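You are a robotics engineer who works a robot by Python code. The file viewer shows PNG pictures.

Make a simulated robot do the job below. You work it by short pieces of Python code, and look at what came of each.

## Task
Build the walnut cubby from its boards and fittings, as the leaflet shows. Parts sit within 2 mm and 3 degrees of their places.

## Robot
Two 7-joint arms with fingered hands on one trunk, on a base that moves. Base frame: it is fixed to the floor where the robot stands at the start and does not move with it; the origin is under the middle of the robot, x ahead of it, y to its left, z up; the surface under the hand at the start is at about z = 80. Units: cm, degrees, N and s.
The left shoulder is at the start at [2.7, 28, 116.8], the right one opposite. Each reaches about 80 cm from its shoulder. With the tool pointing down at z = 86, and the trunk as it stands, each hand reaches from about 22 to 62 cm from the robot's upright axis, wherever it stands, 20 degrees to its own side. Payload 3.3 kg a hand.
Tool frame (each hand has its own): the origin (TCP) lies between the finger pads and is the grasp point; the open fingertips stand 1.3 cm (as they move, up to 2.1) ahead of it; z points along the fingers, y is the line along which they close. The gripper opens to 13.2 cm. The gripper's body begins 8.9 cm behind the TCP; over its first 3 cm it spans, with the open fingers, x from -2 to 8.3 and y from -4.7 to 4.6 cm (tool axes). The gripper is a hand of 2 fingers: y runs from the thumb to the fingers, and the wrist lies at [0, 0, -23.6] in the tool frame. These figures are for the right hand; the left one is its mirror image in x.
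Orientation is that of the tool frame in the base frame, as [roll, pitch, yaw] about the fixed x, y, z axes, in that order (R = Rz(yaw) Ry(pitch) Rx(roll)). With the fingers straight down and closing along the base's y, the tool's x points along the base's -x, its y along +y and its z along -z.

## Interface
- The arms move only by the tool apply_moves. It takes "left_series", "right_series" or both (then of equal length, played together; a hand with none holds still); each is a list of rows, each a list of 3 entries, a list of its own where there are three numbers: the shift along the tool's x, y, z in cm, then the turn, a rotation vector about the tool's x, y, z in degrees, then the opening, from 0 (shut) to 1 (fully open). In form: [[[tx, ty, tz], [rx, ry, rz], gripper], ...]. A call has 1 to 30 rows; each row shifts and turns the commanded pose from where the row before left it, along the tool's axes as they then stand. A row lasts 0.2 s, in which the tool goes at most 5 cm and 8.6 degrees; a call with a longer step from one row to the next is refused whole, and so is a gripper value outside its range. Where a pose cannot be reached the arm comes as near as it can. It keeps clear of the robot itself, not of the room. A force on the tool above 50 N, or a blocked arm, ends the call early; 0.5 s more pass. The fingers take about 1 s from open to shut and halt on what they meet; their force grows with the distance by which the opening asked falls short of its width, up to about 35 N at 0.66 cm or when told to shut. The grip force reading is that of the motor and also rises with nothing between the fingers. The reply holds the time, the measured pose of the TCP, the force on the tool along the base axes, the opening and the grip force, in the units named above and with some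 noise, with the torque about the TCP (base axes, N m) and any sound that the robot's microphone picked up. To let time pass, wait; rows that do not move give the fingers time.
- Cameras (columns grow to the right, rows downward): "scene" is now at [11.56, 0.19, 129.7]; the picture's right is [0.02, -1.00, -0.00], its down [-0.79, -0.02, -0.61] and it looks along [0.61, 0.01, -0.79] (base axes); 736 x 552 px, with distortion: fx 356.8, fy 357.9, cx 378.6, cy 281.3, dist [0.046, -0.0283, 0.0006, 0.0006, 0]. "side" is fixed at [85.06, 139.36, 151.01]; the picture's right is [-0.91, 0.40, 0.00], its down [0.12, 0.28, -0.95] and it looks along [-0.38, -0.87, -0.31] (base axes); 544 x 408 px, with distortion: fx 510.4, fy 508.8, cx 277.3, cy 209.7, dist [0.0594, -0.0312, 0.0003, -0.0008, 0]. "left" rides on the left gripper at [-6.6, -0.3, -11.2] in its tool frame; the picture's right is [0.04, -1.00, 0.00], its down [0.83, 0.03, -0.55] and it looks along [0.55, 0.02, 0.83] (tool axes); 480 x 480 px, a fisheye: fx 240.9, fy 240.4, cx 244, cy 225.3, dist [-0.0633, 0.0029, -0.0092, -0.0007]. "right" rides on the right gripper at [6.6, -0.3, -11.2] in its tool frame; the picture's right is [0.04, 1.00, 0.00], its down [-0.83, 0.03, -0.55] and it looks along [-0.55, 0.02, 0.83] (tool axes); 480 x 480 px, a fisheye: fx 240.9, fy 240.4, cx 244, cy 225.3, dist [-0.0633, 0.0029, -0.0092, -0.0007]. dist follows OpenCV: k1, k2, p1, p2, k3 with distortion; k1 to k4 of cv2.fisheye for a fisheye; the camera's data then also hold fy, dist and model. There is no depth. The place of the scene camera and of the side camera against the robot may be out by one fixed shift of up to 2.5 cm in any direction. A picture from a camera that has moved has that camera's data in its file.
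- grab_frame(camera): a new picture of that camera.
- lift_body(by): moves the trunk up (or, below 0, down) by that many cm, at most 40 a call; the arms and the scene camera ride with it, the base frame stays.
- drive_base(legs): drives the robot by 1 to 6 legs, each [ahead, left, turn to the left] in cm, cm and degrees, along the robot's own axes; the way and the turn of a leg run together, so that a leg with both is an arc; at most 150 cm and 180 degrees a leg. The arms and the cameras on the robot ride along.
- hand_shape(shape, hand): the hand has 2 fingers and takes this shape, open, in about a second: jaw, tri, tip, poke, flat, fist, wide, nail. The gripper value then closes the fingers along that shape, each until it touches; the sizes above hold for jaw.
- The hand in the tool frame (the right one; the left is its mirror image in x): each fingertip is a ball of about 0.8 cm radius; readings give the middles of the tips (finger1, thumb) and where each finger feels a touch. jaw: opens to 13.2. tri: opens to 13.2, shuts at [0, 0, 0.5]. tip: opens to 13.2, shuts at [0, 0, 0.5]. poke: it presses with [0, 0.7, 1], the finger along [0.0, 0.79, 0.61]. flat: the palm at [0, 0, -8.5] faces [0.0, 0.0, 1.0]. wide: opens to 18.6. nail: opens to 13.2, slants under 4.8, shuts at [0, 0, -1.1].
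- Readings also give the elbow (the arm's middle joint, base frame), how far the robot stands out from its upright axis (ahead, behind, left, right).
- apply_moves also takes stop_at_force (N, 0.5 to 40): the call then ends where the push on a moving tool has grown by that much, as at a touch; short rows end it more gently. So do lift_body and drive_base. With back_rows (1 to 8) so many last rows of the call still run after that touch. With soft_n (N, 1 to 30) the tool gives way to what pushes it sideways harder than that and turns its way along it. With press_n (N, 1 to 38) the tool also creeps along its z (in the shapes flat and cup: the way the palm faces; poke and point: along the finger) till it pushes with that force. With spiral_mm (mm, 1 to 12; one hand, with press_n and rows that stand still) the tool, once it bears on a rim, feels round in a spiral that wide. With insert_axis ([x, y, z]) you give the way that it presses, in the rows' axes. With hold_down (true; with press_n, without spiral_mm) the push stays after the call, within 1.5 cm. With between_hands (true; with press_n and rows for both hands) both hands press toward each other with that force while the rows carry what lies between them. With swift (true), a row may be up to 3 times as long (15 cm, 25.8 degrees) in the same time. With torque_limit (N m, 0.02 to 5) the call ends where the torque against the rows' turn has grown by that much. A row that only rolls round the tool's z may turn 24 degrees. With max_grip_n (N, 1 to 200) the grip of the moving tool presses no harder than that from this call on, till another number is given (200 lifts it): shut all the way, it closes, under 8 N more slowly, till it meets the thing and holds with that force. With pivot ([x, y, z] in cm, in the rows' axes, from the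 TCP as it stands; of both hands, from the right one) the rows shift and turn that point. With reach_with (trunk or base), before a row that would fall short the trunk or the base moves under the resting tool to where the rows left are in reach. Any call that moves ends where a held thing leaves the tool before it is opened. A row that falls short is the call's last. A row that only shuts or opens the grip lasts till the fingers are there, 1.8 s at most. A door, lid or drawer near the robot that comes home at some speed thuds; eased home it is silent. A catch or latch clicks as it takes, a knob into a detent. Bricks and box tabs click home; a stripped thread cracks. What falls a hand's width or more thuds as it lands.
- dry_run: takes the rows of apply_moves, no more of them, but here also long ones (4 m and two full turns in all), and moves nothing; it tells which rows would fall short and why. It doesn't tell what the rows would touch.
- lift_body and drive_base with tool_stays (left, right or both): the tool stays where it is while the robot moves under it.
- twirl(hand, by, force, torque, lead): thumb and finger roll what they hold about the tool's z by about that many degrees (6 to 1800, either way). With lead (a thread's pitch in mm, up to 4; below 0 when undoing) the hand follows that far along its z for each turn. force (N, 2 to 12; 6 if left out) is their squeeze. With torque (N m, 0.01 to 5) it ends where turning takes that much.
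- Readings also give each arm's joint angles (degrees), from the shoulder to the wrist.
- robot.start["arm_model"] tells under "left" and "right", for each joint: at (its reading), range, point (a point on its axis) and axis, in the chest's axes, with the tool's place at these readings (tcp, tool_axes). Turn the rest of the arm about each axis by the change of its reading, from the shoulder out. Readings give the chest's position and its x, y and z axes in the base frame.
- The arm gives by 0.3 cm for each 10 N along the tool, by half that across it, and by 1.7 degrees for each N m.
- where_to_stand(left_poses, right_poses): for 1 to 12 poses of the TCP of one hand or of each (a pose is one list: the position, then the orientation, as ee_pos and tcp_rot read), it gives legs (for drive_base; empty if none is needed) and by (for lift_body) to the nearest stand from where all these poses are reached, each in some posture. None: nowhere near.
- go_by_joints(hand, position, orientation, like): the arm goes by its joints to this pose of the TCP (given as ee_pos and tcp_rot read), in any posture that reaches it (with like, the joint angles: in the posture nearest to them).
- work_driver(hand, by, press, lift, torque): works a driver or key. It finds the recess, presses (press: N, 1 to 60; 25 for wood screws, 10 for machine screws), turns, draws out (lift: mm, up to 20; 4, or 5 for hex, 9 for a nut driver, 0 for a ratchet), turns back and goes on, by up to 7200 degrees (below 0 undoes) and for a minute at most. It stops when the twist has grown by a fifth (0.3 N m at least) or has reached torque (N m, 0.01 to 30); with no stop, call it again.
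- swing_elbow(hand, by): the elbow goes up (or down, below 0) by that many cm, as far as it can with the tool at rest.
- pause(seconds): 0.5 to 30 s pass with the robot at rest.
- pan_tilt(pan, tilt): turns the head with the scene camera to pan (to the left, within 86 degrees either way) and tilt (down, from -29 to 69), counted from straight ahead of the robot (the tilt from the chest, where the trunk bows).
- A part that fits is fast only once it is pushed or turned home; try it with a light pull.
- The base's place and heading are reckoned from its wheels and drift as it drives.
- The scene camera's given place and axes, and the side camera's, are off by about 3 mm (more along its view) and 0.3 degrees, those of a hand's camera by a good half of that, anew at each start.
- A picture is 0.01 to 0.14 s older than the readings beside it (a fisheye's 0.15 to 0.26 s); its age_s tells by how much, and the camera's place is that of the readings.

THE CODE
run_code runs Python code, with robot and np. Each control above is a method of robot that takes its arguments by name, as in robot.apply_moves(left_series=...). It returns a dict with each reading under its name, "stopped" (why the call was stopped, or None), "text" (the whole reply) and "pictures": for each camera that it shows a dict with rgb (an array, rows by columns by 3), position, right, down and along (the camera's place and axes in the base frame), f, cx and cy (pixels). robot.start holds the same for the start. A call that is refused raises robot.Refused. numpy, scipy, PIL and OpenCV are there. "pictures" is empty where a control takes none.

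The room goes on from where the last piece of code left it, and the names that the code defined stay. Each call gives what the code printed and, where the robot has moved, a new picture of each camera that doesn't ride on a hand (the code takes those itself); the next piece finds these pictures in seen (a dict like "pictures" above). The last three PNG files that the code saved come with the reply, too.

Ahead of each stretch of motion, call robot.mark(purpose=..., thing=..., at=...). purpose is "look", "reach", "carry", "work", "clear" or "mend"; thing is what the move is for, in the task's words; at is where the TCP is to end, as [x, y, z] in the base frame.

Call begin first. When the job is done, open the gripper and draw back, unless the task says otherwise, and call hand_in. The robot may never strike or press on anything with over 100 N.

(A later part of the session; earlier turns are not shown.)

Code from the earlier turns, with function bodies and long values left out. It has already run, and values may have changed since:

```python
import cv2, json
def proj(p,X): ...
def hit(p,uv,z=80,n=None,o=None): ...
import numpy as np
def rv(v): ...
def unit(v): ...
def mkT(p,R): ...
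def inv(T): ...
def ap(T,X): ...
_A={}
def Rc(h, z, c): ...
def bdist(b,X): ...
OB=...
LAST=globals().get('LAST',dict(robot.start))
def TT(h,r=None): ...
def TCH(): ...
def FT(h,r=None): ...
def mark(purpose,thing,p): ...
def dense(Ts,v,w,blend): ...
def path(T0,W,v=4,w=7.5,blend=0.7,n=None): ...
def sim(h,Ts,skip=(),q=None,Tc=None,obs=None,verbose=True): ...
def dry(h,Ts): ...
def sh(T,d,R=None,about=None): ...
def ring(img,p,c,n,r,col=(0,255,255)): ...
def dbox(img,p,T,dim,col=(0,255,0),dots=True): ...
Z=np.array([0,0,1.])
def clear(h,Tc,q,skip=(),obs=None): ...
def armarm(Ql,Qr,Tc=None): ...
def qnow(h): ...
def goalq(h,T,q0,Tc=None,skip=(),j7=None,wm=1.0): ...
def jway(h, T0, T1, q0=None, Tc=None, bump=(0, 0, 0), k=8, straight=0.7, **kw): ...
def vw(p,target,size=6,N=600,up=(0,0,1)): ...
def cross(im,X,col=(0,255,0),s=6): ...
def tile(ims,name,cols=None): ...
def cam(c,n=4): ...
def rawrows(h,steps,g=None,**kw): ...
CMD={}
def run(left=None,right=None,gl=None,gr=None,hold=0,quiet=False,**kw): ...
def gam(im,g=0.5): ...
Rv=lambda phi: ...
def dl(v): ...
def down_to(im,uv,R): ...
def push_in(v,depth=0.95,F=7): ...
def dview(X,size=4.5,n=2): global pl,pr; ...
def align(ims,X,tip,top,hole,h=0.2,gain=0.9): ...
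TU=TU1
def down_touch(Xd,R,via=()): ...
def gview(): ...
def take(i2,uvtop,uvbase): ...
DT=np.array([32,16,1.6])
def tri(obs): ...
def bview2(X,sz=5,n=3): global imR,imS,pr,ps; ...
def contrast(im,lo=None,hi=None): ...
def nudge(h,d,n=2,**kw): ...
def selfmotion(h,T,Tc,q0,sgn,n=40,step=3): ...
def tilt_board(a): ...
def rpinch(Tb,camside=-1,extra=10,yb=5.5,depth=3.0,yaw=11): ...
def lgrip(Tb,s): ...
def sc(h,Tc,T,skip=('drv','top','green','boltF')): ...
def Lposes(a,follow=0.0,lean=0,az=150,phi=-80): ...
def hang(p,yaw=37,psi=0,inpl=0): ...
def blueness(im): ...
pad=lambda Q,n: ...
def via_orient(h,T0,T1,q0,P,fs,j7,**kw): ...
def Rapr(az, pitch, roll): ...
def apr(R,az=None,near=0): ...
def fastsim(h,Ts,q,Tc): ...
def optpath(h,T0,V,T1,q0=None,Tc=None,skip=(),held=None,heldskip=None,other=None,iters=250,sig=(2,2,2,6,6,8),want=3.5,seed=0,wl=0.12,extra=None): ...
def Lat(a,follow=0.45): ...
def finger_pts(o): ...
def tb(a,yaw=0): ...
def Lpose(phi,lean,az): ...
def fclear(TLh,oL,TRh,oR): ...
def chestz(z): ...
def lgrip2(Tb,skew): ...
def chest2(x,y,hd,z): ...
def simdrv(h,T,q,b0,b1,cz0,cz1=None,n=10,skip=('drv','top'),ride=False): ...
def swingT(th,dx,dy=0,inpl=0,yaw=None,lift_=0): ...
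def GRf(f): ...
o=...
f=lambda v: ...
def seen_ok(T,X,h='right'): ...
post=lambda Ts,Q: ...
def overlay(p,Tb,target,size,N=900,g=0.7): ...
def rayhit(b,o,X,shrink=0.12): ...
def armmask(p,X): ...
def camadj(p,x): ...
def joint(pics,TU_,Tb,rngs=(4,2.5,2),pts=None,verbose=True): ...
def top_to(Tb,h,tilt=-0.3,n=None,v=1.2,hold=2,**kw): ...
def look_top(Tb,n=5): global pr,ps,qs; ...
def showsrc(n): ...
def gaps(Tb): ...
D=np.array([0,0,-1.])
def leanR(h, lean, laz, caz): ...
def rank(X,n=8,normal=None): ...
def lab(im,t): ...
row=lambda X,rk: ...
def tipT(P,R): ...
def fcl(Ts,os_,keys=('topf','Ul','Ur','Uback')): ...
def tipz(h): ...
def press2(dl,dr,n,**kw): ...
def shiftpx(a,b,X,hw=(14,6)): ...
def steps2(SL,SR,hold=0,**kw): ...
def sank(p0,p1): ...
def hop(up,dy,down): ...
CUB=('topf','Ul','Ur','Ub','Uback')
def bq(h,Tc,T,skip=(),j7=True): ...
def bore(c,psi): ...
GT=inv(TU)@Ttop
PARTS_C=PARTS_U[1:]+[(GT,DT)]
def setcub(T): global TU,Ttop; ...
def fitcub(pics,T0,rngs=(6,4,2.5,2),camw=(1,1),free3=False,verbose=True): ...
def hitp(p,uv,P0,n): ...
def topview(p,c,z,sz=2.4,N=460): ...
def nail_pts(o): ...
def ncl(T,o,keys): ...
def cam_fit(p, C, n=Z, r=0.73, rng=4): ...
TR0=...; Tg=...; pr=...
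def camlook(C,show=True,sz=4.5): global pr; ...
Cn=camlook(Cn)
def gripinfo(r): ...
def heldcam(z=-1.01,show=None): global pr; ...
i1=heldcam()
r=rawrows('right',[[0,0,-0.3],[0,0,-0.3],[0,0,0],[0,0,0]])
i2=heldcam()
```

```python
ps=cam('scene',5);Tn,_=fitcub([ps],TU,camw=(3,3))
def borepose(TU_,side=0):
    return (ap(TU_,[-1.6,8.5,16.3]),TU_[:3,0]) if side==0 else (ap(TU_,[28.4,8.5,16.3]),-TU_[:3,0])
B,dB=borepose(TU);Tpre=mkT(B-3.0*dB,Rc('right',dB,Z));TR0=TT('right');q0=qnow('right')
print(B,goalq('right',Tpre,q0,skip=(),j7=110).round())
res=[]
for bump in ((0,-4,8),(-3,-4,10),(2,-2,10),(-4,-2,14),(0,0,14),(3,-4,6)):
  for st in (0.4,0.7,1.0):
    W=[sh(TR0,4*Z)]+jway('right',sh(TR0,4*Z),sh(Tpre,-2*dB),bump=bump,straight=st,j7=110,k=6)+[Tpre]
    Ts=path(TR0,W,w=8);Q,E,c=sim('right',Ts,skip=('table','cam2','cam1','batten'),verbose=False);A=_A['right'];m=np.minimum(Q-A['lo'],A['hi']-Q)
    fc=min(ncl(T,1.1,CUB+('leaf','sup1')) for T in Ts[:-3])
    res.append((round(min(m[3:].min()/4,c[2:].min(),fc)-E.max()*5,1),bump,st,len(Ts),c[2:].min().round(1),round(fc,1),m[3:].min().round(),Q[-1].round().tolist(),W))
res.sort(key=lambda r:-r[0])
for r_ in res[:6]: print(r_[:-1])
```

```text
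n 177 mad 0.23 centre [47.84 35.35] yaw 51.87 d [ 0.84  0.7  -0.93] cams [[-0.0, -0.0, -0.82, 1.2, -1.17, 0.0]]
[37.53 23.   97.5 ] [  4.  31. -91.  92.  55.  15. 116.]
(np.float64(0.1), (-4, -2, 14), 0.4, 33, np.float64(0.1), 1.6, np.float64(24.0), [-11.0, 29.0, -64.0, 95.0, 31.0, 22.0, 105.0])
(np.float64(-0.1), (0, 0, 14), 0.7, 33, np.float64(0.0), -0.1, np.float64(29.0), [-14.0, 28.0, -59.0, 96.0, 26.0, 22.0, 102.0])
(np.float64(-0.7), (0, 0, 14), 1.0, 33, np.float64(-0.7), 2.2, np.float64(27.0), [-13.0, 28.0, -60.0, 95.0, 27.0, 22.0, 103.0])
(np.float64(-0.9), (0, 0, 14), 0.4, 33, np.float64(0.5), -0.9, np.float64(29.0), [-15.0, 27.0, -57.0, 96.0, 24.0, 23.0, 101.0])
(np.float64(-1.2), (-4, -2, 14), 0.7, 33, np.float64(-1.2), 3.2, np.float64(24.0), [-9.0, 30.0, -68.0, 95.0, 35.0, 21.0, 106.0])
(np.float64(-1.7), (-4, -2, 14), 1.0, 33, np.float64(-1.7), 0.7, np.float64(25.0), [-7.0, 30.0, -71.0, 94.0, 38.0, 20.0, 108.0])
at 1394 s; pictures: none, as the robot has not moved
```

```python
pl=cam('left',4);pd=cam('side',4)
Tn,qs_=fitcub([pl],TU,camw=(3,3));Tn2,qs_=fitcub([ps,pl],Tn,rngs=(4,2.5,2),camw=(3,3))
im=vw(ps,ap(TU,[13,8,12]),50,700)
for A,d in PARTS_C: dbox(im['rgb'],im,Tn@A,d)
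im2=vw(pl,ap(TU,[16,8,20]),22,700,up=(1,0,0));dbox(im2['rgb'],im2,Tn@GT,DT)
tile([im,im2],'a.png')
W0=res[0][-1];V=[W0[i] for i in (1,2,3,4,5)]
o=optpath('right',TR0,[W0[0]]+V+[W0[-2]],Tpre,q0=q0,skip=('table','cam2','cam1','batten'),iters=5);print(type(o),len(o))
```

```text
n 72 mad 0.13 centre [46.33 34.06] yaw 53.55 d [-0.67 -0.59  0.76] cams [[0.0, 0.0, -0.27, -0.16, 0.04, 0.0]]
n 287 mad 0.14 centre [46.18 34.05] yaw 53.20 d [-0.15 -0.01 -0.36] cams [[-0.22, -0.43, 0.06, 0.68, 0.09, 0.11], [0.22, 0.43, -0.24, -0.01, 0.03, -0.17]]
Traceback (most recent call last):
  File "code544", line 8, in <module>
    o=optpath('right',TR0,[W0[0]]+V+[W0[-2]],Tpre,q0=q0,skip=('table','cam2','cam1','batten'),iters=5);print(type(o),len(o))
  File "code463", line 27, in optpath
    Jb=cost(V,True);s=1.0
  File "code463", line 18, in cost
    Ts=path(T0,mk(V),v=5,w=11,blend=0.4);L=dense([T0]+mk(V),4,8,0)[2][-1];Q,E=fastsim(h,Ts,q0,Tc);c,w=clear(h,Tc,Q,skip);m=np.minimum(Q-A['lo'],A['hi']-Q).min(1)
               ~~^^^
  File "code463", line 16, in mk
    def mk(V): return [mkT(v[:3],Rapr(*v[3:])) for v in V]+[T1]
                                 ~~~~^^^^^^^^
TypeError: Rapr() missing 2 required positional arguments: 'pitch' and 'roll'
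at 1394 s; pictures: a.png
```

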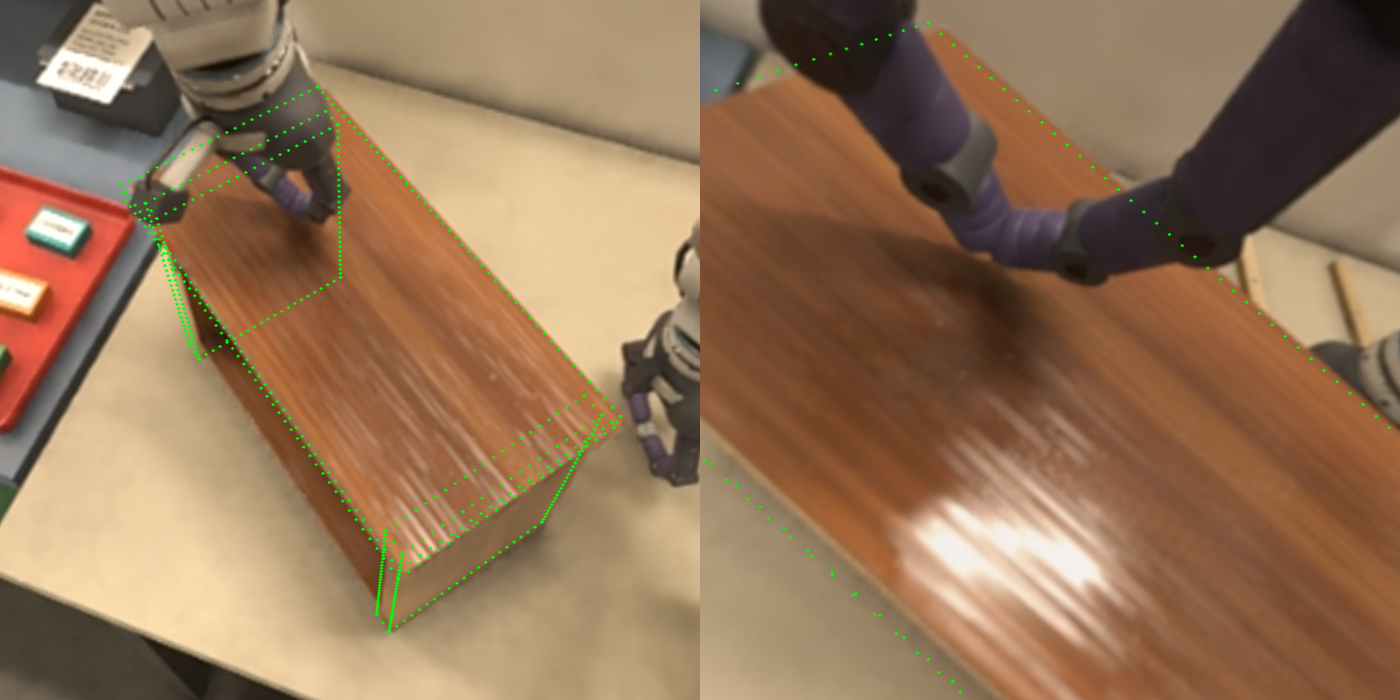

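```python
setcub(sh(Tn2,[0.1,0.03,0]));B,dB=borepose(TU);Tpre=mkT(B-3.0*dB,Rc('right',dB,Z))
import time as _t
def opt2(h,T0,W,free,q0,skip=(),extra=None,iters=300,want=3.5,seed=0,Tc=None,mskip=2,tmax=100,qpref=None):
    Tc=TCH() if Tc is None else Tc;A=_A[h];rs=np.random.RandomState(seed);t0=_t.time()
    def cost(W,v=False):
        Ts=path(T0,W,v=5,w=11,blend=0.5);L=dense([T0]+W,4,8,0)[2][-1];Q,E=fastsim(h,Ts,q0,Tc);c,w=clear(h,Tc,Q,skip);m=np.minimum(Q-A['lo'],A['hi']-Q).min(1)
        e=extra(Ts) if extra else np.full(len(Ts),9.)
        J=(np.maximum(want-c,0)**2).sum()*0.3+np.maximum(want-c,0).max()**2+(np.maximum(want-e,0)**2).sum()*0.3+(np.maximum(14-m[mskip:],0)**2).sum()*0.01+5*np.sum(np.maximum(np.array(E)-0.1,0))+0.12*L+0.002*(np.maximum(np.abs(np.diff(Q,axis=0)).max(1)-18,0)**2).sum()
        if qpref is not None: J+=0.0005*((Q[-1]-qpref)**2).sum()
        if v: print('J %.1f L %.0f clear %.1f %s@%d extra %.1f margin %.0f err %.1f'%(J,L,c.min(),w[c.argmin()],c.argmin(),e.min(),m[mskip:].min(),max(E)),Q[-1].round())
        return J
    Jb=cost(W,True);W=list(W)
    for it in range(iters):
        if _t.time()-t0>tmax: break
        s=1.0 if it<iters*0.5 else 0.5;W2=list(W);i=free[rs.randint(len(free))];dp=rs.randn(3)*2.2*s;dr=rs.randn(3)*7*s*(rs.rand()<0.7)
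        for j in free:
            f=np.exp(-((j-i)/1.0)**2) if it%2 else float(j==i)
            if f>0.01: W2[j]=mkT(W[j][:3,3]+dp*f,rv(dr*f)@W[j][:3,:3])
        J=cost(W2)
        if J<Jb: Jb,W=J,W2
    cost(W,True);return W
def nailx(Ts,keys=CUB+('leaf','sup1'),last=3):
    P,rr=nail_pts(1.1);X=np.stack([ap(T,P) for T in Ts]);e=np.min([(bdist(OB[k],X)-rr).min(1) for k in keys],0);e[-last:]+=2.5;return e
W0=[sh(TR0,4*Z)]+jway('right',sh(TR0,4*Z),sh(Tpre,-2*dB),bump=(-2,-1,13),straight=0.6,j7=110,k=5)+[Tpre]
Wc=opt2('right',TR0,W0,[1,2,3,4,5],q0,skip=('table','cam2','cam1','batten'),extra=nailx,iters=700,want=3.8,tmax=150)
for T in Wc: print(T[:3,3].round(1),T[:3,2].round(2),T[:3,0].round(2))
Ts=path(TR0,Wc,w=8);Q,E,c=sim('right',Ts,skip=('table','cam2','cam1','batten'));print(c.round(1));armarm(qnow('left')[None].repeat(len(Q),0),Q)
```

```text
J 65.8 L 31 clear -0.1 leaf@6 extra 1.1 margin 28 err 0.0 [-14.  30. -61.  96.  28.  23. 103.]
J 3.8 L 31 clear 3.8 sup1@16 extra 4.4 margin 14 err 0.0 [ -9.  31. -70.  95.  37.  21. 107.]
[53.5 10.9 84.7] [ 0.  0. -1.] [ 0.48 -0.88 -0.  ]
[ 52.   11.6 102.5] [-0.08  0.27 -0.96] [-0.12 -0.96 -0.26]
[ 35.9  14.2 105.2] [-0.11  0.45 -0.89] [-0.64 -0.71 -0.28]
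[ 38.2  15.4 102.5] [ 0.22  0.88 -0.41] [-0.96  0.27  0.05]
[26.3 10.  91.6] [ 0.36  0.93 -0.11] [-0.74  0.35  0.57]
[23.4  6.9 92.6] [ 0.43  0.9  -0.03] [-0.54  0.29  0.79]
[35.1 20.  97.5] [0.6 0.8 0. ] [0. 0. 1.]
sim right n 33 err 0.0@2 clear 3.7 sup1@22 margin 13 j4@11 qend [ -9.  31. -71.  95.  37.  21. 107.]
[5.1 7.3 8.  7.  6.8 6.7 6.4 4.9 5.4 5.8 6.1 6.  5.7 4.9 4.3 3.9 3.8 3.8 3.8 3.8 4.  4.1 3.7 4.6 6.1 7.4 6.8 6.1 5.8 6.2 5.6 5.1 5.2]
arm-arm 17.8@0
at 1394 s; pictures: none, as the robot has not moved
```

```python
def nailx2(Ts):
    e=nailx(Ts);x=np.array([T[0,3] for T in Ts]);return np.minimum(e,3.8+(x-32.0)*0.7)
W1=[w.copy() for w in Wc];W1[4][:3,3]=[33,15,97];W1[5][:3,3]=[32.5,16,96.5];W1[2][:3,3]=[43,13,106]
Wc=opt2('right',TR0,W1,[1,2,3,4,5],q0,skip=('table','cam2','cam1','batten'),extra=nailx2,iters=900,want=3.6,tmax=170,seed=3)
for T in Wc: print(T[:3,3].round(1),T[:3,2].round(2),T[:3,0].round(2))
Ts=path(TR0,Wc,w=8);Q,E,c=sim('right',Ts,skip=('table','cam2','cam1','batten'));print(c.round(1));print(clear('right',TCH(),Q,('table','cam2','cam1','batten'))[1]);print(nailx(Ts).round(1));print(Q[::3].round())
print(dry('right',Ts))
```

```text
J 9.9 L 31 clear 1.8 leaf@11 extra 2.8 margin 15 err 0.0 [ -8.  31. -71.  95.  37.  21. 107.]
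J 3.7 L 31 clear 3.6 leaf@12 extra 3.7 margin 15 err 0.0 [ -7.  32. -74.  95.  40.  20. 109.]
[53.5 10.9 84.7] [ 0.  0. -1.] [ 0.48 -0.88 -0.  ]
[ 50.5   8.  104.3] [-0.21  0.35 -0.91] [-0.14 -0.94 -0.32]
[ 35.8  12.5 108.1] [-0.23  0.67 -0.71] [-0.67 -0.64 -0.38]
[ 37.1  15.6 104.3] [ 0.07  0.92 -0.4 ] [-1.    0.07 -0.01]
[31.3  9.8 97.7] [ 0.48  0.87 -0.1 ] [-0.69  0.44  0.57]
[35.4 17.  95.4] [ 0.53  0.84 -0.03] [-0.36  0.26  0.9 ]
[35.1 20.  97.5] [0.6 0.8 0. ] [0. 0. 1.]
sim right n 33 err 0.0@2 clear 3.6 leaf@15 margin 15 j5@6 qend [ -6.  32. -75.  95.  41.  20. 109.]
[5.  7.2 7.8 6.1 5.6 4.4 4.4 5.5 5.3 4.3 3.9 4.8 5.2 4.5 3.9 3.6 3.6 3.7 4.  3.6 3.6 3.9 3.9 4.4 4.6 4.2 4.3 4.  4.4 4.9 5.7 5.3 5.2]
['block', 'leaf', 'leaf', 'leaf', 'leaf', 'leaf', 'leaf', 'leaf', 'leaf', 'leaf', 'leaf', 'leaf', 'leaf', 'leaf', 'leaf', 'leaf', 'leaf', 'leaf', 'leaf', 'self', 'self', 'self', 'sup1', 'sup1', 'sup1', 'sup1', 'sup1', 'sup1', 'leaf', 'leaf', 'sup1', 'self', 'self']
[9.1 9.1 9.1 7.6 5.5 4.  4.5 5.2 5.7 4.2 3.6 4.3 4.6 4.6 4.6 4.7 5.  5.2 5.4 5.6 5.9 6.4 6.4 6.6 6.6 6.1 5.5 5.6 5.8 4.8 6.6 6.  5.7]
[[  68.    2. -126.   38.  -49.   12.  -57.]
 [  80.   22. -110.   68.  -61.   10.  -42.]
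 [  86.   39.  -96.   86.  -69.   18.  -23.]
 [  76.   54.  -85.  113.  -60.   15.    9.]
 [  63.   64.  -82.  127.  -42.    8.   28.]
 [  49.   67.  -83.  125.  -23.    6.   35.]
 [  33.   66.  -85.  123.   -1.    4.   42.]
 [  14.   64.  -88.  116.   24.   15.   47.]
 [  -2.   54.  -87.  105.   44.   24.   61.]
 [  -3.   42.  -81.   95.   43.   24.   84.]
 [  -5.   34.  -76.   93.   41.   22.  102.]]
every row is in reach
right fingertips at the last pose, as now bent (base frame): [[38.7, 10.4, 97.4], [36.9, 12.3, 97.4]]
at 1394 s; pictures: scene, side
```

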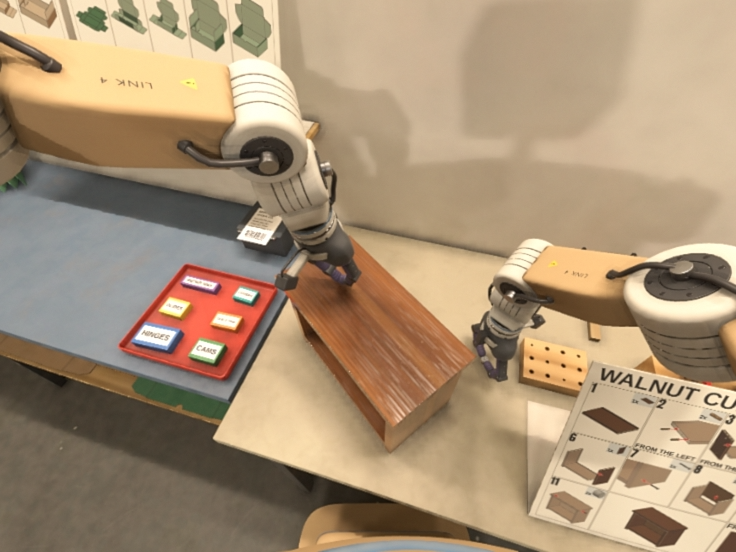

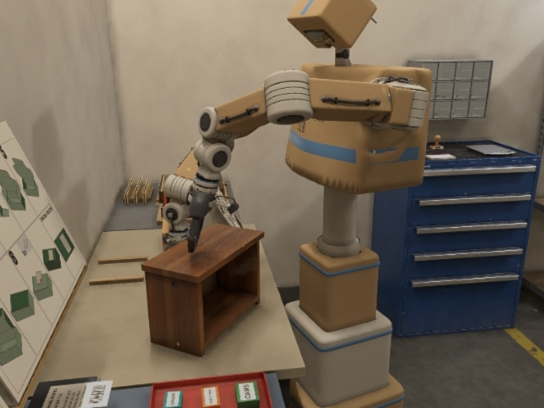

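```python
mark('carry','cam',B)
Ts=path(TR0,Wc,w=8.2,n=30) if len(path(TR0,Wc,w=8.2))<=30 else path(TR0,Wc,w=8)
Q,E,c=sim('right',Ts,skip=('table','cam2','cam1','batten'))
k=16
r=run(right=Ts[:k],quiet=True);print(qnow('right'),Q[k-1].round(),r['stopped'],r.get('right_touch'))
Q2,E2,c2=sim('right',Ts[k:],skip=('table','cam2','cam1','batten'))
if not r['stopped'] and c2.min()>2.5 and E2.max()<0.3:
    CMD['right']=Ts[k-1]
    r=run(right=Ts[k:],hold=2);gripinfo(r)
    i1=heldcam(-1.1);tile([gam(vw(pr,B,9,700),0.7),i1],'a.png')
```

```text
sim right n 33 err 0.0@2 clear 3.6 leaf@15 margin 15 j5@6 qend [ -6.  32. -75.  95.  41.  20. 109.]
[ 49.4  67.2 -84.5 126.4 -21.9   5.2  35.1] [ 49.  67. -83. 125. -23.   6.  35.] None [[0.06, 0.61, -1.15], [0.0, -0.84, -1.09]]
sim right n 17 err 0.0@4 clear 3.6 self@4 margin 19 j4@0 qend [ -5.  32. -76.  95.  42.  20. 109.]
t 1402.1 stopped: None chest z 137.25 {'left_mean force': [-0.07, 0.25, -0.14], 'right_mean force': [-0.04, -0.08, 0.18], 'right_touch': [[0.01, 0.64, -0.56], [0.03, -0.83, -0.52]]}
  right p [34.88 19.75 97.46] z [0.596, 0.803, -0.003] y [0.803, -0.596, 0.002] F [0.7 0.9 0.2] M [-0.02  0.01  0.01] open 1.03 gf 4.3 tips [[0.03, 1.21, -1.18], [0.02, -1.35, -1.2]] q [-5, 32, -77, 96, 43, 20, 109]
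p [34.88 19.75 97.46] F [0.7 0.9 0.2] None touch [[0.01, 0.64, -0.56], [0.03, -0.83, -0.52]] tips [[0.03, 1.21, -1.18], [0.02, -1.35, -1.2]] open 1.03 gf 4.3
   held cam top in tool (at z=-1.10) [ 0.32 -0.02 -1.1 ]
at 1402 s; pictures: scene, side, a.png
```

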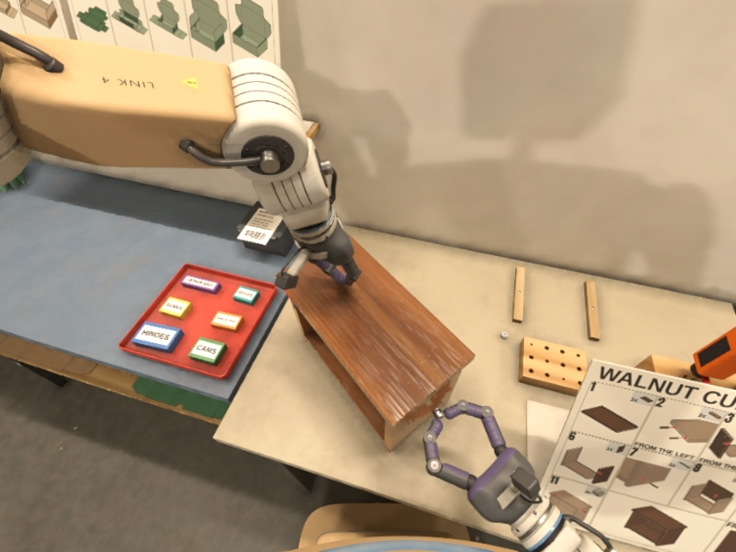

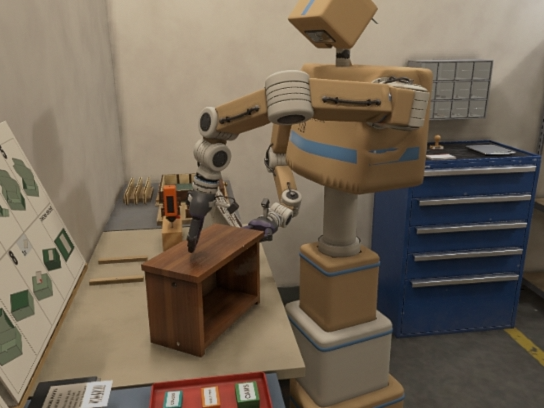

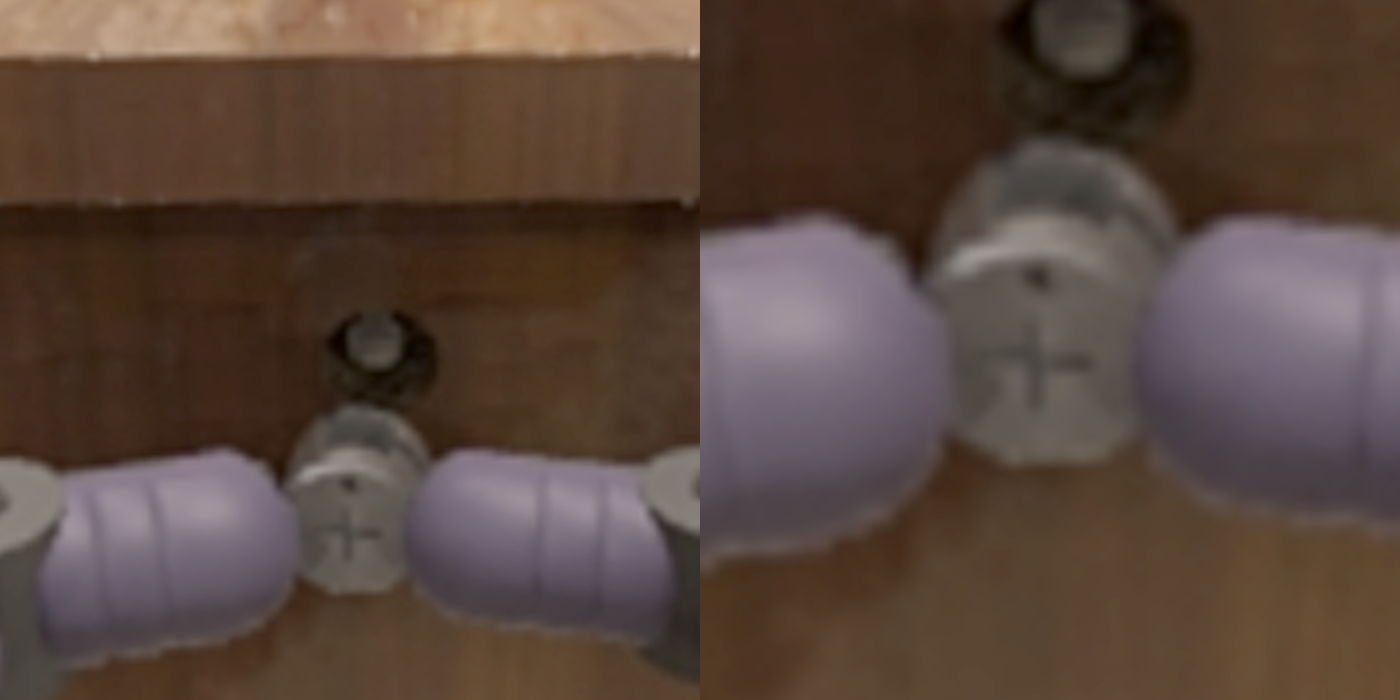

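```python
pr=cam('right',10);ps=cam('scene',5);TR=pr['TR']
Tn,qs_=fitcub([pr],TU,rngs=(8,5,3,2),camw=(1.5,1.5));q_=qs_[0]
def incam(p,X): return np.array([p['right'],p['down'],p['along']])@(np.asarray(X)-p['position'])
def fromcam(p,x): return p['position']+np.array([p['right'],p['down'],p['along']]).T@x
Bq,dq=borepose(Tn);Bm=fromcam(pr,incam(q_,Bq));print('bore (model) in tool',ap(inv(TR),Bm).round(2),'axis',(TR[:3,:3].T@(fromcam(pr,incam(q_,Bq+dq))-Bm)).round(3),Bm.round(2))
def ringT(im,T,c,n,r,col,k=48):
    a=unit(np.cross(n,[0.3,0.5,0.8]));b=np.cross(n,a);t=np.linspace(0,2*np.pi,k,endpoint=False)
    for u,v in proj(im,ap(T,np.asarray(c)+r*(np.cos(t)[:,None]*a+np.sin(t)[:,None]*b))): cv2.circle(im['rgb'],(int(round(u)),int(round(v))),1,col,-1)
def camview(p,ct,ax,Bt=None,sz=4.2,H=1.2,g=0.55,tgt=(0.3,0,0.5),N=700):
    T=p['TR'];im=gam(vw(p,ap(T,tgt),sz,N,up=T[:3,0]),g)
    if not isinstance(im,dict): im=dict(vw(p,ap(T,tgt),sz,N,up=T[:3,0]),rgb=np.ascontiguousarray(im).astype(np.uint8))
    raw=im['rgb'].copy();ax=unit(ax)
    ringT(im,T,ct,ax,0.735,(255,0,255));ringT(im,T,np.asarray(ct)+H*ax,ax,0.735,(0,255,255));cross(im,ap(T,ct),(255,0,255))
    if Bt is not None: ringT(im,T,Bt,[0,0,1],0.76,(255,255,0))
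    return raw,im['rgb']
raw,ov=camview(pr,[0.02,-0.1,-1.0],[0,0,1],ap(inv(TR),Bm));tile([raw,ov],'a.png')
im=vw(pr,Bq,30,700);
for A,d in PARTS_C: dbox(im['rgb'],vw(q_,Bq,30,700) if False else im,Tn@A,d)
tile([gam(im,0.7),gam(vw(ps,ap(TR,[0,0,0.5]),10,700),0.7)],'b.png')
```

```text
n 219 mad 0.05 centre [46.36 33.37] yaw 52.72 d [ 0.08 -0.71 -0.48] cams [[-0.0, 0.0, -0.01, 0.2, -0.01, 0.0]]
bore (model) in tool [0.02 0.44 2.77] axis [-0.    0.01  1.  ] [36.88 21.71 97.47]
at 1402 s; pictures: a.png, b.png
```

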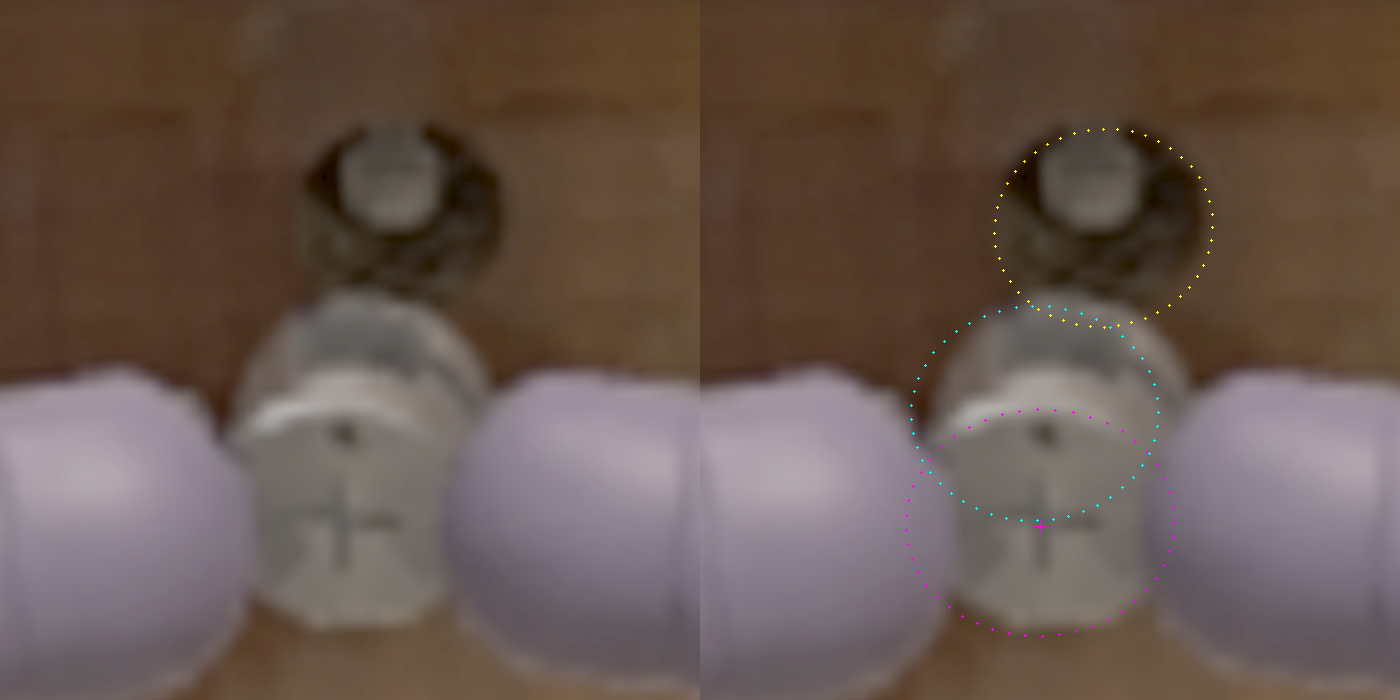

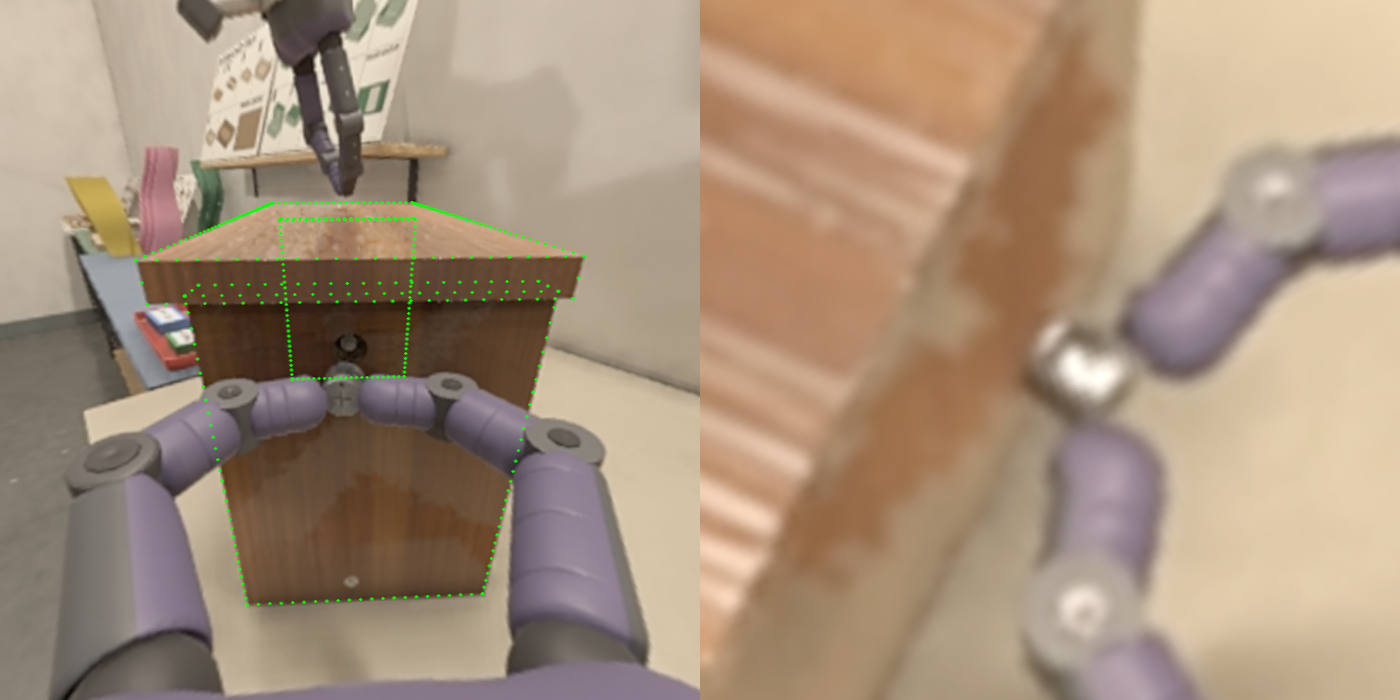

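```python
setcub(Tn);Bw=Bm+0.02*Z;dB=unit(fromcam(pr,incam(q_,Bq+dq))-Bm)
cb=np.array([0.11,0.07,0.17]);Rn=Rc('right',dB,Z)@rv([5,-3,0])
def at(depth,cb,Rn,Bw): return mkT(Bw+depth*dB-Rn@cb,Rn)
T1=at(-0.5,cb,Rn,Bw);TR0=TT('right');TL0=TT('left')
Ts=path(TR0,[T1],n=6);_=sim('right',Ts,skip=CUB)
dl=tipz('left')-101.75+0.95;print(dl)
r=run(right=Ts,left=path(TL0,[sh(TL0,-dl*Z)],n=6),hold=1,quiet=True);gripinfo(r);print('left',FT('left')[0].round(1),tipz('left'))
def borelook(ct=(0.04,-0.09,-0.97),ax=(0.06,0.14,1),H=1.15):
    global pr,Bm,Tn,dB
    pr=cam('right',10);TR=pr['TR'];Tn,qs_=fitcub([pr],TU,rngs=(5,3,2),camw=(1.5,1.5));q_=qs_[0];Bq,dq=borepose(Tn,SIDE)
    Bm=fromcam(pr,incam(q_,Bq));dB=unit(fromcam(pr,incam(q_,Bq+dq))-Bm);bt=ap(inv(TR),Bm);print('bore in tool',bt.round(2),'axis',(TR[:3,:3].T@dB).round(3),Bm.round(2))
    raw,ov=camview(pr,ct,ax,bt,H=H,sz=3.6,tgt=(0.1,0,0));tile([raw,ov],'a.png');return bt
SIDE=0;bt=borelook()
```

```text
sim right n 6 err 0.0@0 clear 4.5 sup1@5 margin 42 j5@0 qend [  0.  35. -77.  98.  36.  14. 111.]
2.0754921342966357
p [36.55 21.27 97.27] F [ 0.3 -0.  -1. ] None touch [[-0.03, 0.65, -0.58], [-0.01, -0.74, -0.46]] tips [[0.02, 1.14, -0.92], [-0.06, -1.3, -1.13]] open 0.77 gf 4.0
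left [-2.9  1.5 22.1] 101.78277614260601
n 203 mad 0.05 centre [46.61 33.48] yaw 52.62 d [ 0.25  0.11 -0.1 ] cams [[-0.0, -0.0, 0.04, 0.07, -0.01, 0.0]]
bore in tool [0.22 0.17 0.78] axis [0.05 0.09 0.99] [37.11 21.85 97.44]
at 1405 s; pictures: scene, side, a.png
```

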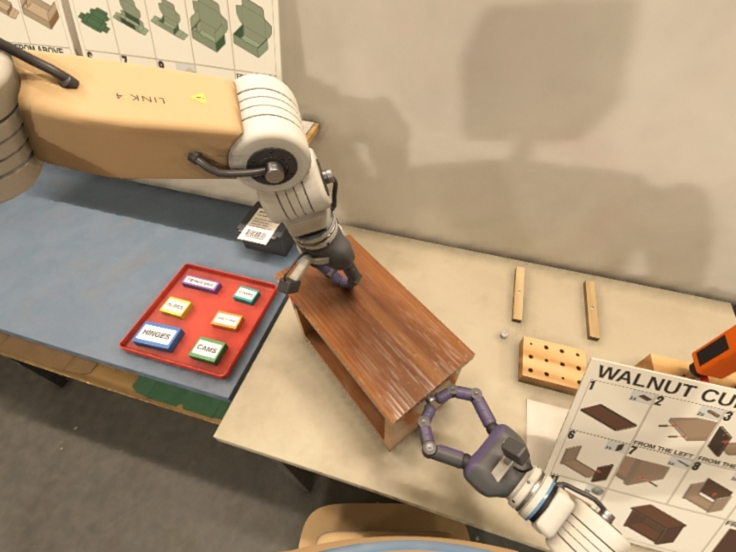

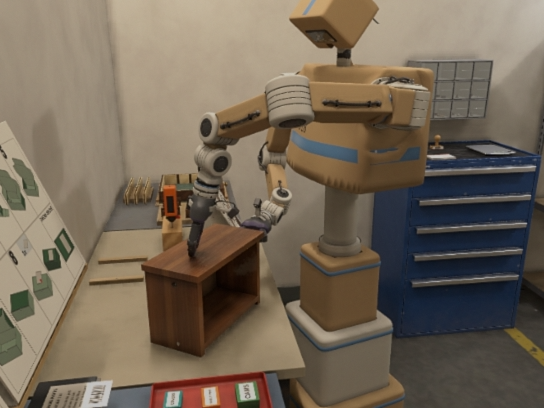

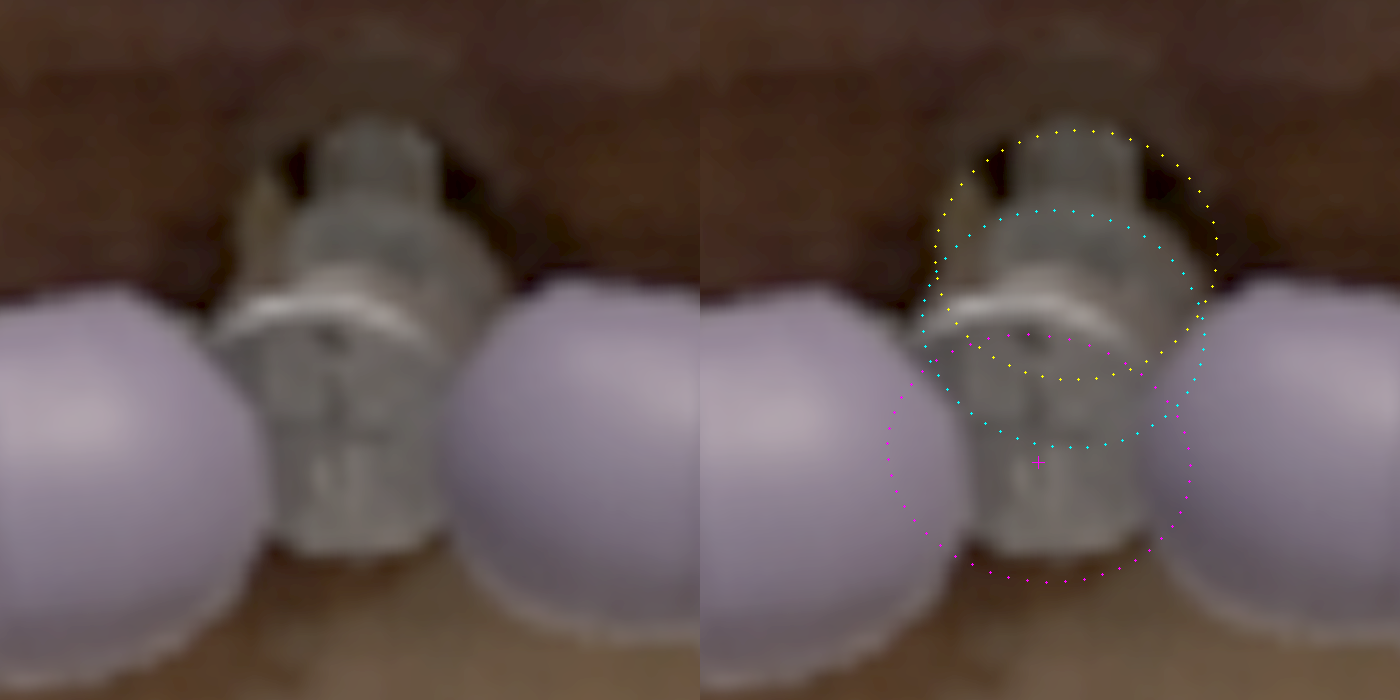

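```python
TR=pr['TR'];imv=vw(pr,ap(TR,[0.1,0,0]),3.6,700,up=TR[:3,0])
a=imv['rgb'].astype(np.float32);g_=np.clip((a/ a[100:560,220:520].max())**0.6*255,0,255).astype(np.uint8)
cl=cv2.createCLAHE(3.0,(4,4)).apply(cv2.cvtColor(g_,cv2.COLOR_RGB2GRAY));bl=a[...,2]/(a.sum(2)+1);bl=np.clip((bl-0.15)/0.2*255,0,255).astype(np.uint8)
tile([np.dstack([cl]*3),np.dstack([bl]*3)],'a.png')
def rayT(im,uv,TR):
    X=hit(im,np.array(uv,float),im['position'][2]-1);o=ap(inv(TR),im['position']);return o,unit(ap(inv(TR),X)-o)
o,d=rayT(imv,(337,432),TR)
for x in (-0.04,0.0,0.04): print('top centre',(o+d*(x-o[0])/d[0]).round(2))
ct=o+d*(0.0-o[0])/d[0]
for v in (183,190,197):
    o,d=rayT(imv,(372,v),TR);p=o+d*(ct[2]+1.2-o[2])/d[2];print('bottom centre',(p-[0.735,0,0]).round(2))
for v in (115,122,130):
    o,d=rayT(imv,(373,v),TR);n=TR[:3,:3].T@dB;p=o+d*((bt-o)@n)/(d@n);print('bore centre',(p-0.755*unit(np.array([1,0,0])-n*n[0])).round(2))
ps=cam('scene',6);tile([gam(vw(ps,ap(TR,[0,0,0]),8,700),0.7)],'b.png')
```

```text
top centre [-0.04 -0.08 -0.57]
top centre [ 0.   -0.08 -0.63]
top centre [ 0.04 -0.09 -0.7 ]
bottom centre [0.04 0.13 0.57]
bottom centre [-0.    0.13  0.57]
bottom centre [-0.04  0.13  0.57]
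bore centre [0.33 0.15 0.78]
bore centre [0.29 0.15 0.78]
bore centre [0.24 0.15 0.78]
at 1405 s; pictures: a.png, b.png
```

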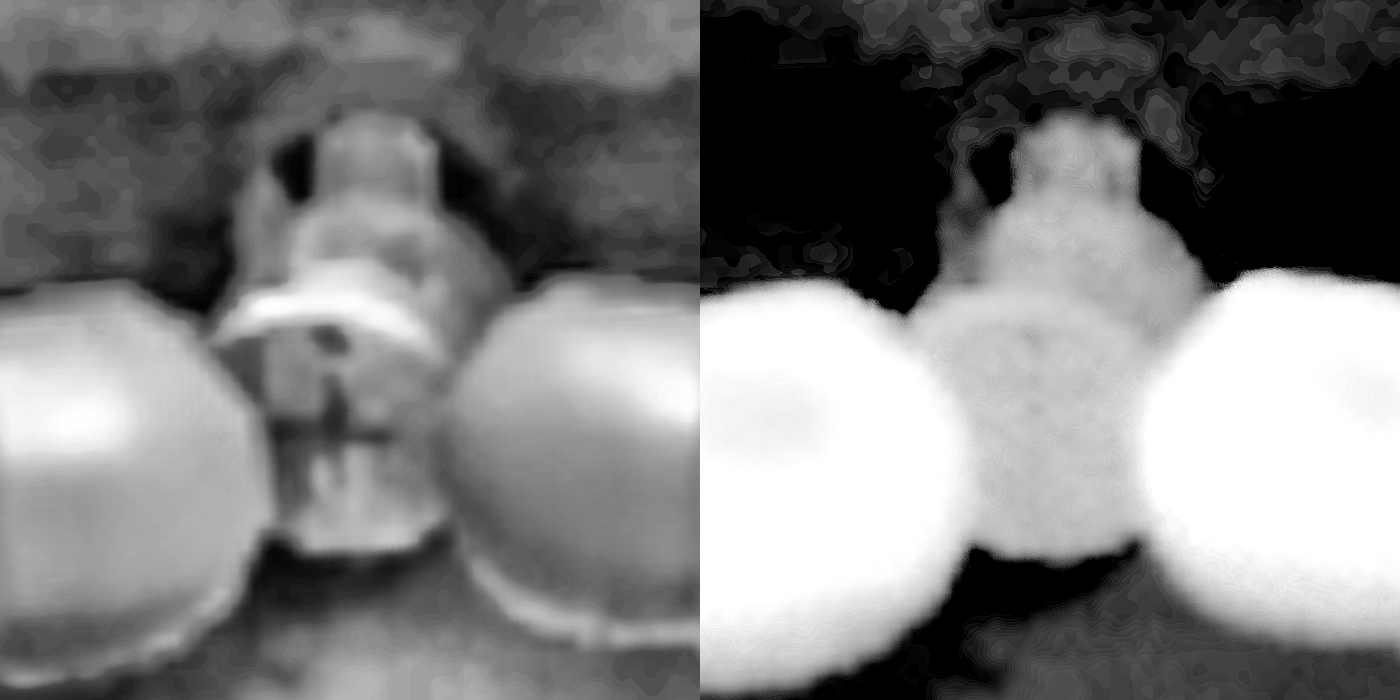

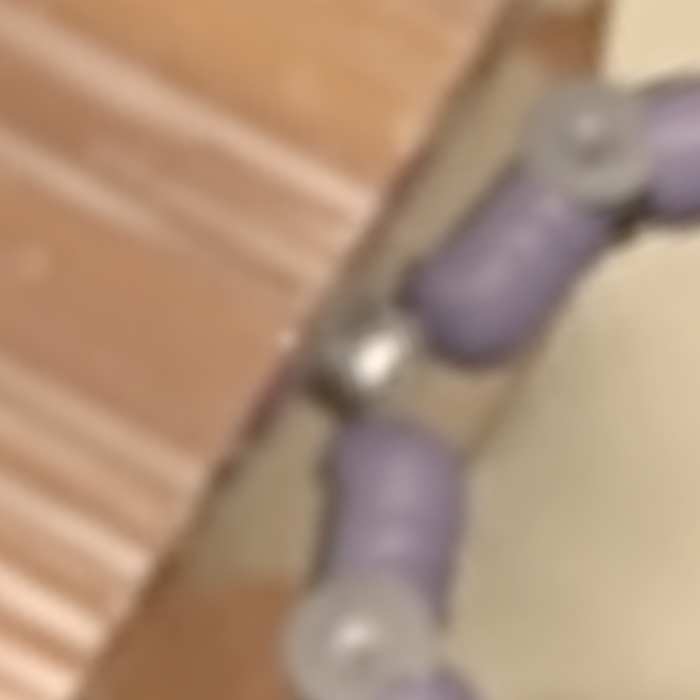

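```python
n=unit(TR[:3,:3].T@dB);up=unit(np.array([1,0,0])-n*n[0]);TR0=TT('right')
S=[0.22*up,0.06*up+0.03*n+[0,0.01,0],0.08*n,0.12*n,0.14*n,0.16*n,0.16*n,0.16*n,0.08*n]
r=rawrows('right',S,stop_at_force=3.0);gripinfo(r)
print('moved (tool)',(TR0[:3,:3].T@(TT('right')[:3,3]-TR0[:3,3])).round(2),r.get('heard'))
bt=borelook(ct=(0,-0.08,-0.63),ax=(0,0.17,1),H=1.2)
```

```text
p [37.04 22.04 97.61] F [0.4 0.2 0.3] None touch [[0.08, 0.59, -0.45], [-0.02, -0.85, -0.31]] tips [[-0.06, 1.05, -1.1], [-0.06, -1.3, -1.13]] open 0.79 gf 3.8
moved (tool) [0.39 0.01 0.89] None
n 190 mad 0.06 centre [46.52 33.59] yaw 52.55 d [ 0.16  0.22 -0.17] cams [[-0.0, -0.0, -0.05, 0.17, -0.06, 0.0]]
bore in tool [-0.1   0.01 -0.09] axis [0.05 0.09 0.99] [37.   21.96 97.51]
at 1407 s; pictures: scene, side, a.png
```

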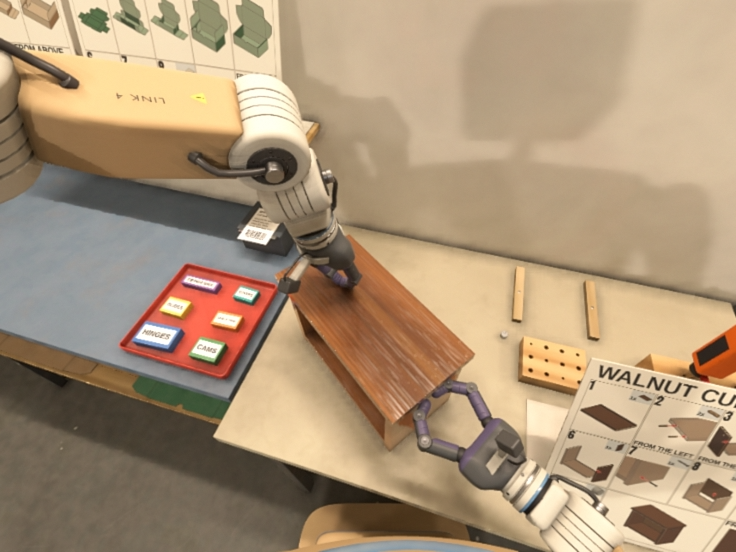

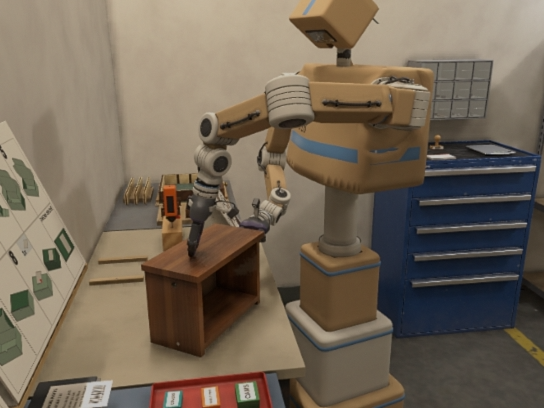

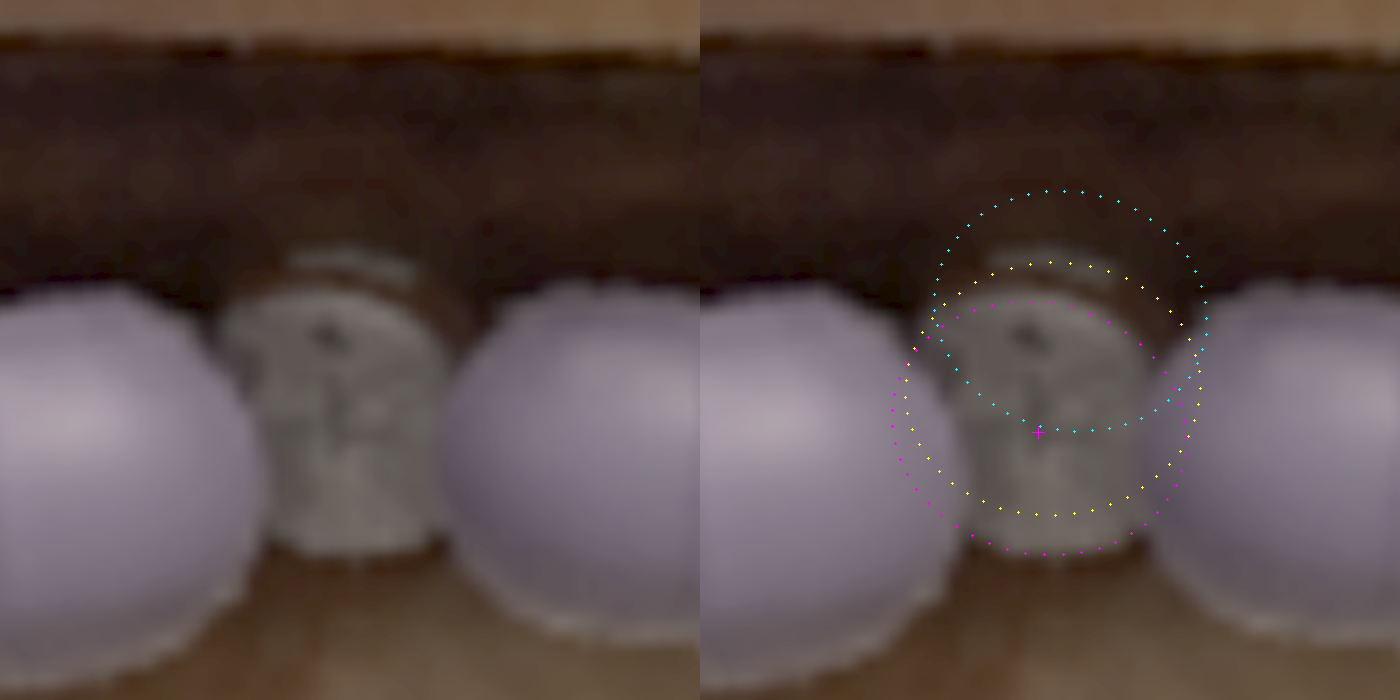

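```python
setcub(Tn);Bw=Bm+0.03*Z;Rs=Rc('right',dB,Z)
r=rawrows('right',[0.1*n],g=0.0);r=rawrows('right',[[0,0,0]],g=0.15);gripinfo(r)
mark('work','cam',Bw)
Tb_=mkT(Bw-0.6*dB,Rs)
r=run(right=path(TT('right'),[Tb_],n=3),quiet=True)
r=rawrows('right',[[0,0,0]],g=0.0,max_grip_n=12);gripinfo(r)
bt=borelook(ct=(0,0,0.1),ax=(0,0,1),H=1.2)
```

```text
p [37.08 22.22 97.5 ] F [-0.7 -0.1 -0.1] None touch [[0.1, 1.7, -0.44], None] tips [[0.02, 1.6, -1.22], [0.0, -1.86, -1.1]] open 1.79 gf 0.1
p [36.56 21.49 97.61] F [-0.3 -0.1 -0.5] None touch None tips [[-0.02, 0.52, -1.09], [-0.02, -0.81, -1.22]] open 0.02 gf 11.7
n 184 mad 0.06 centre [46.46 33.54] yaw 52.62 d [-0.07 -0.04  0.07] cams [[0.0, 0.0, 0.04, 0.08, -0.08, -0.0]]
bore in tool [-0.18  0.04  0.57] axis [-0. -0.  1.] [36.94 21.92 97.43]
at 1411 s; pictures: scene, side, a.png
```

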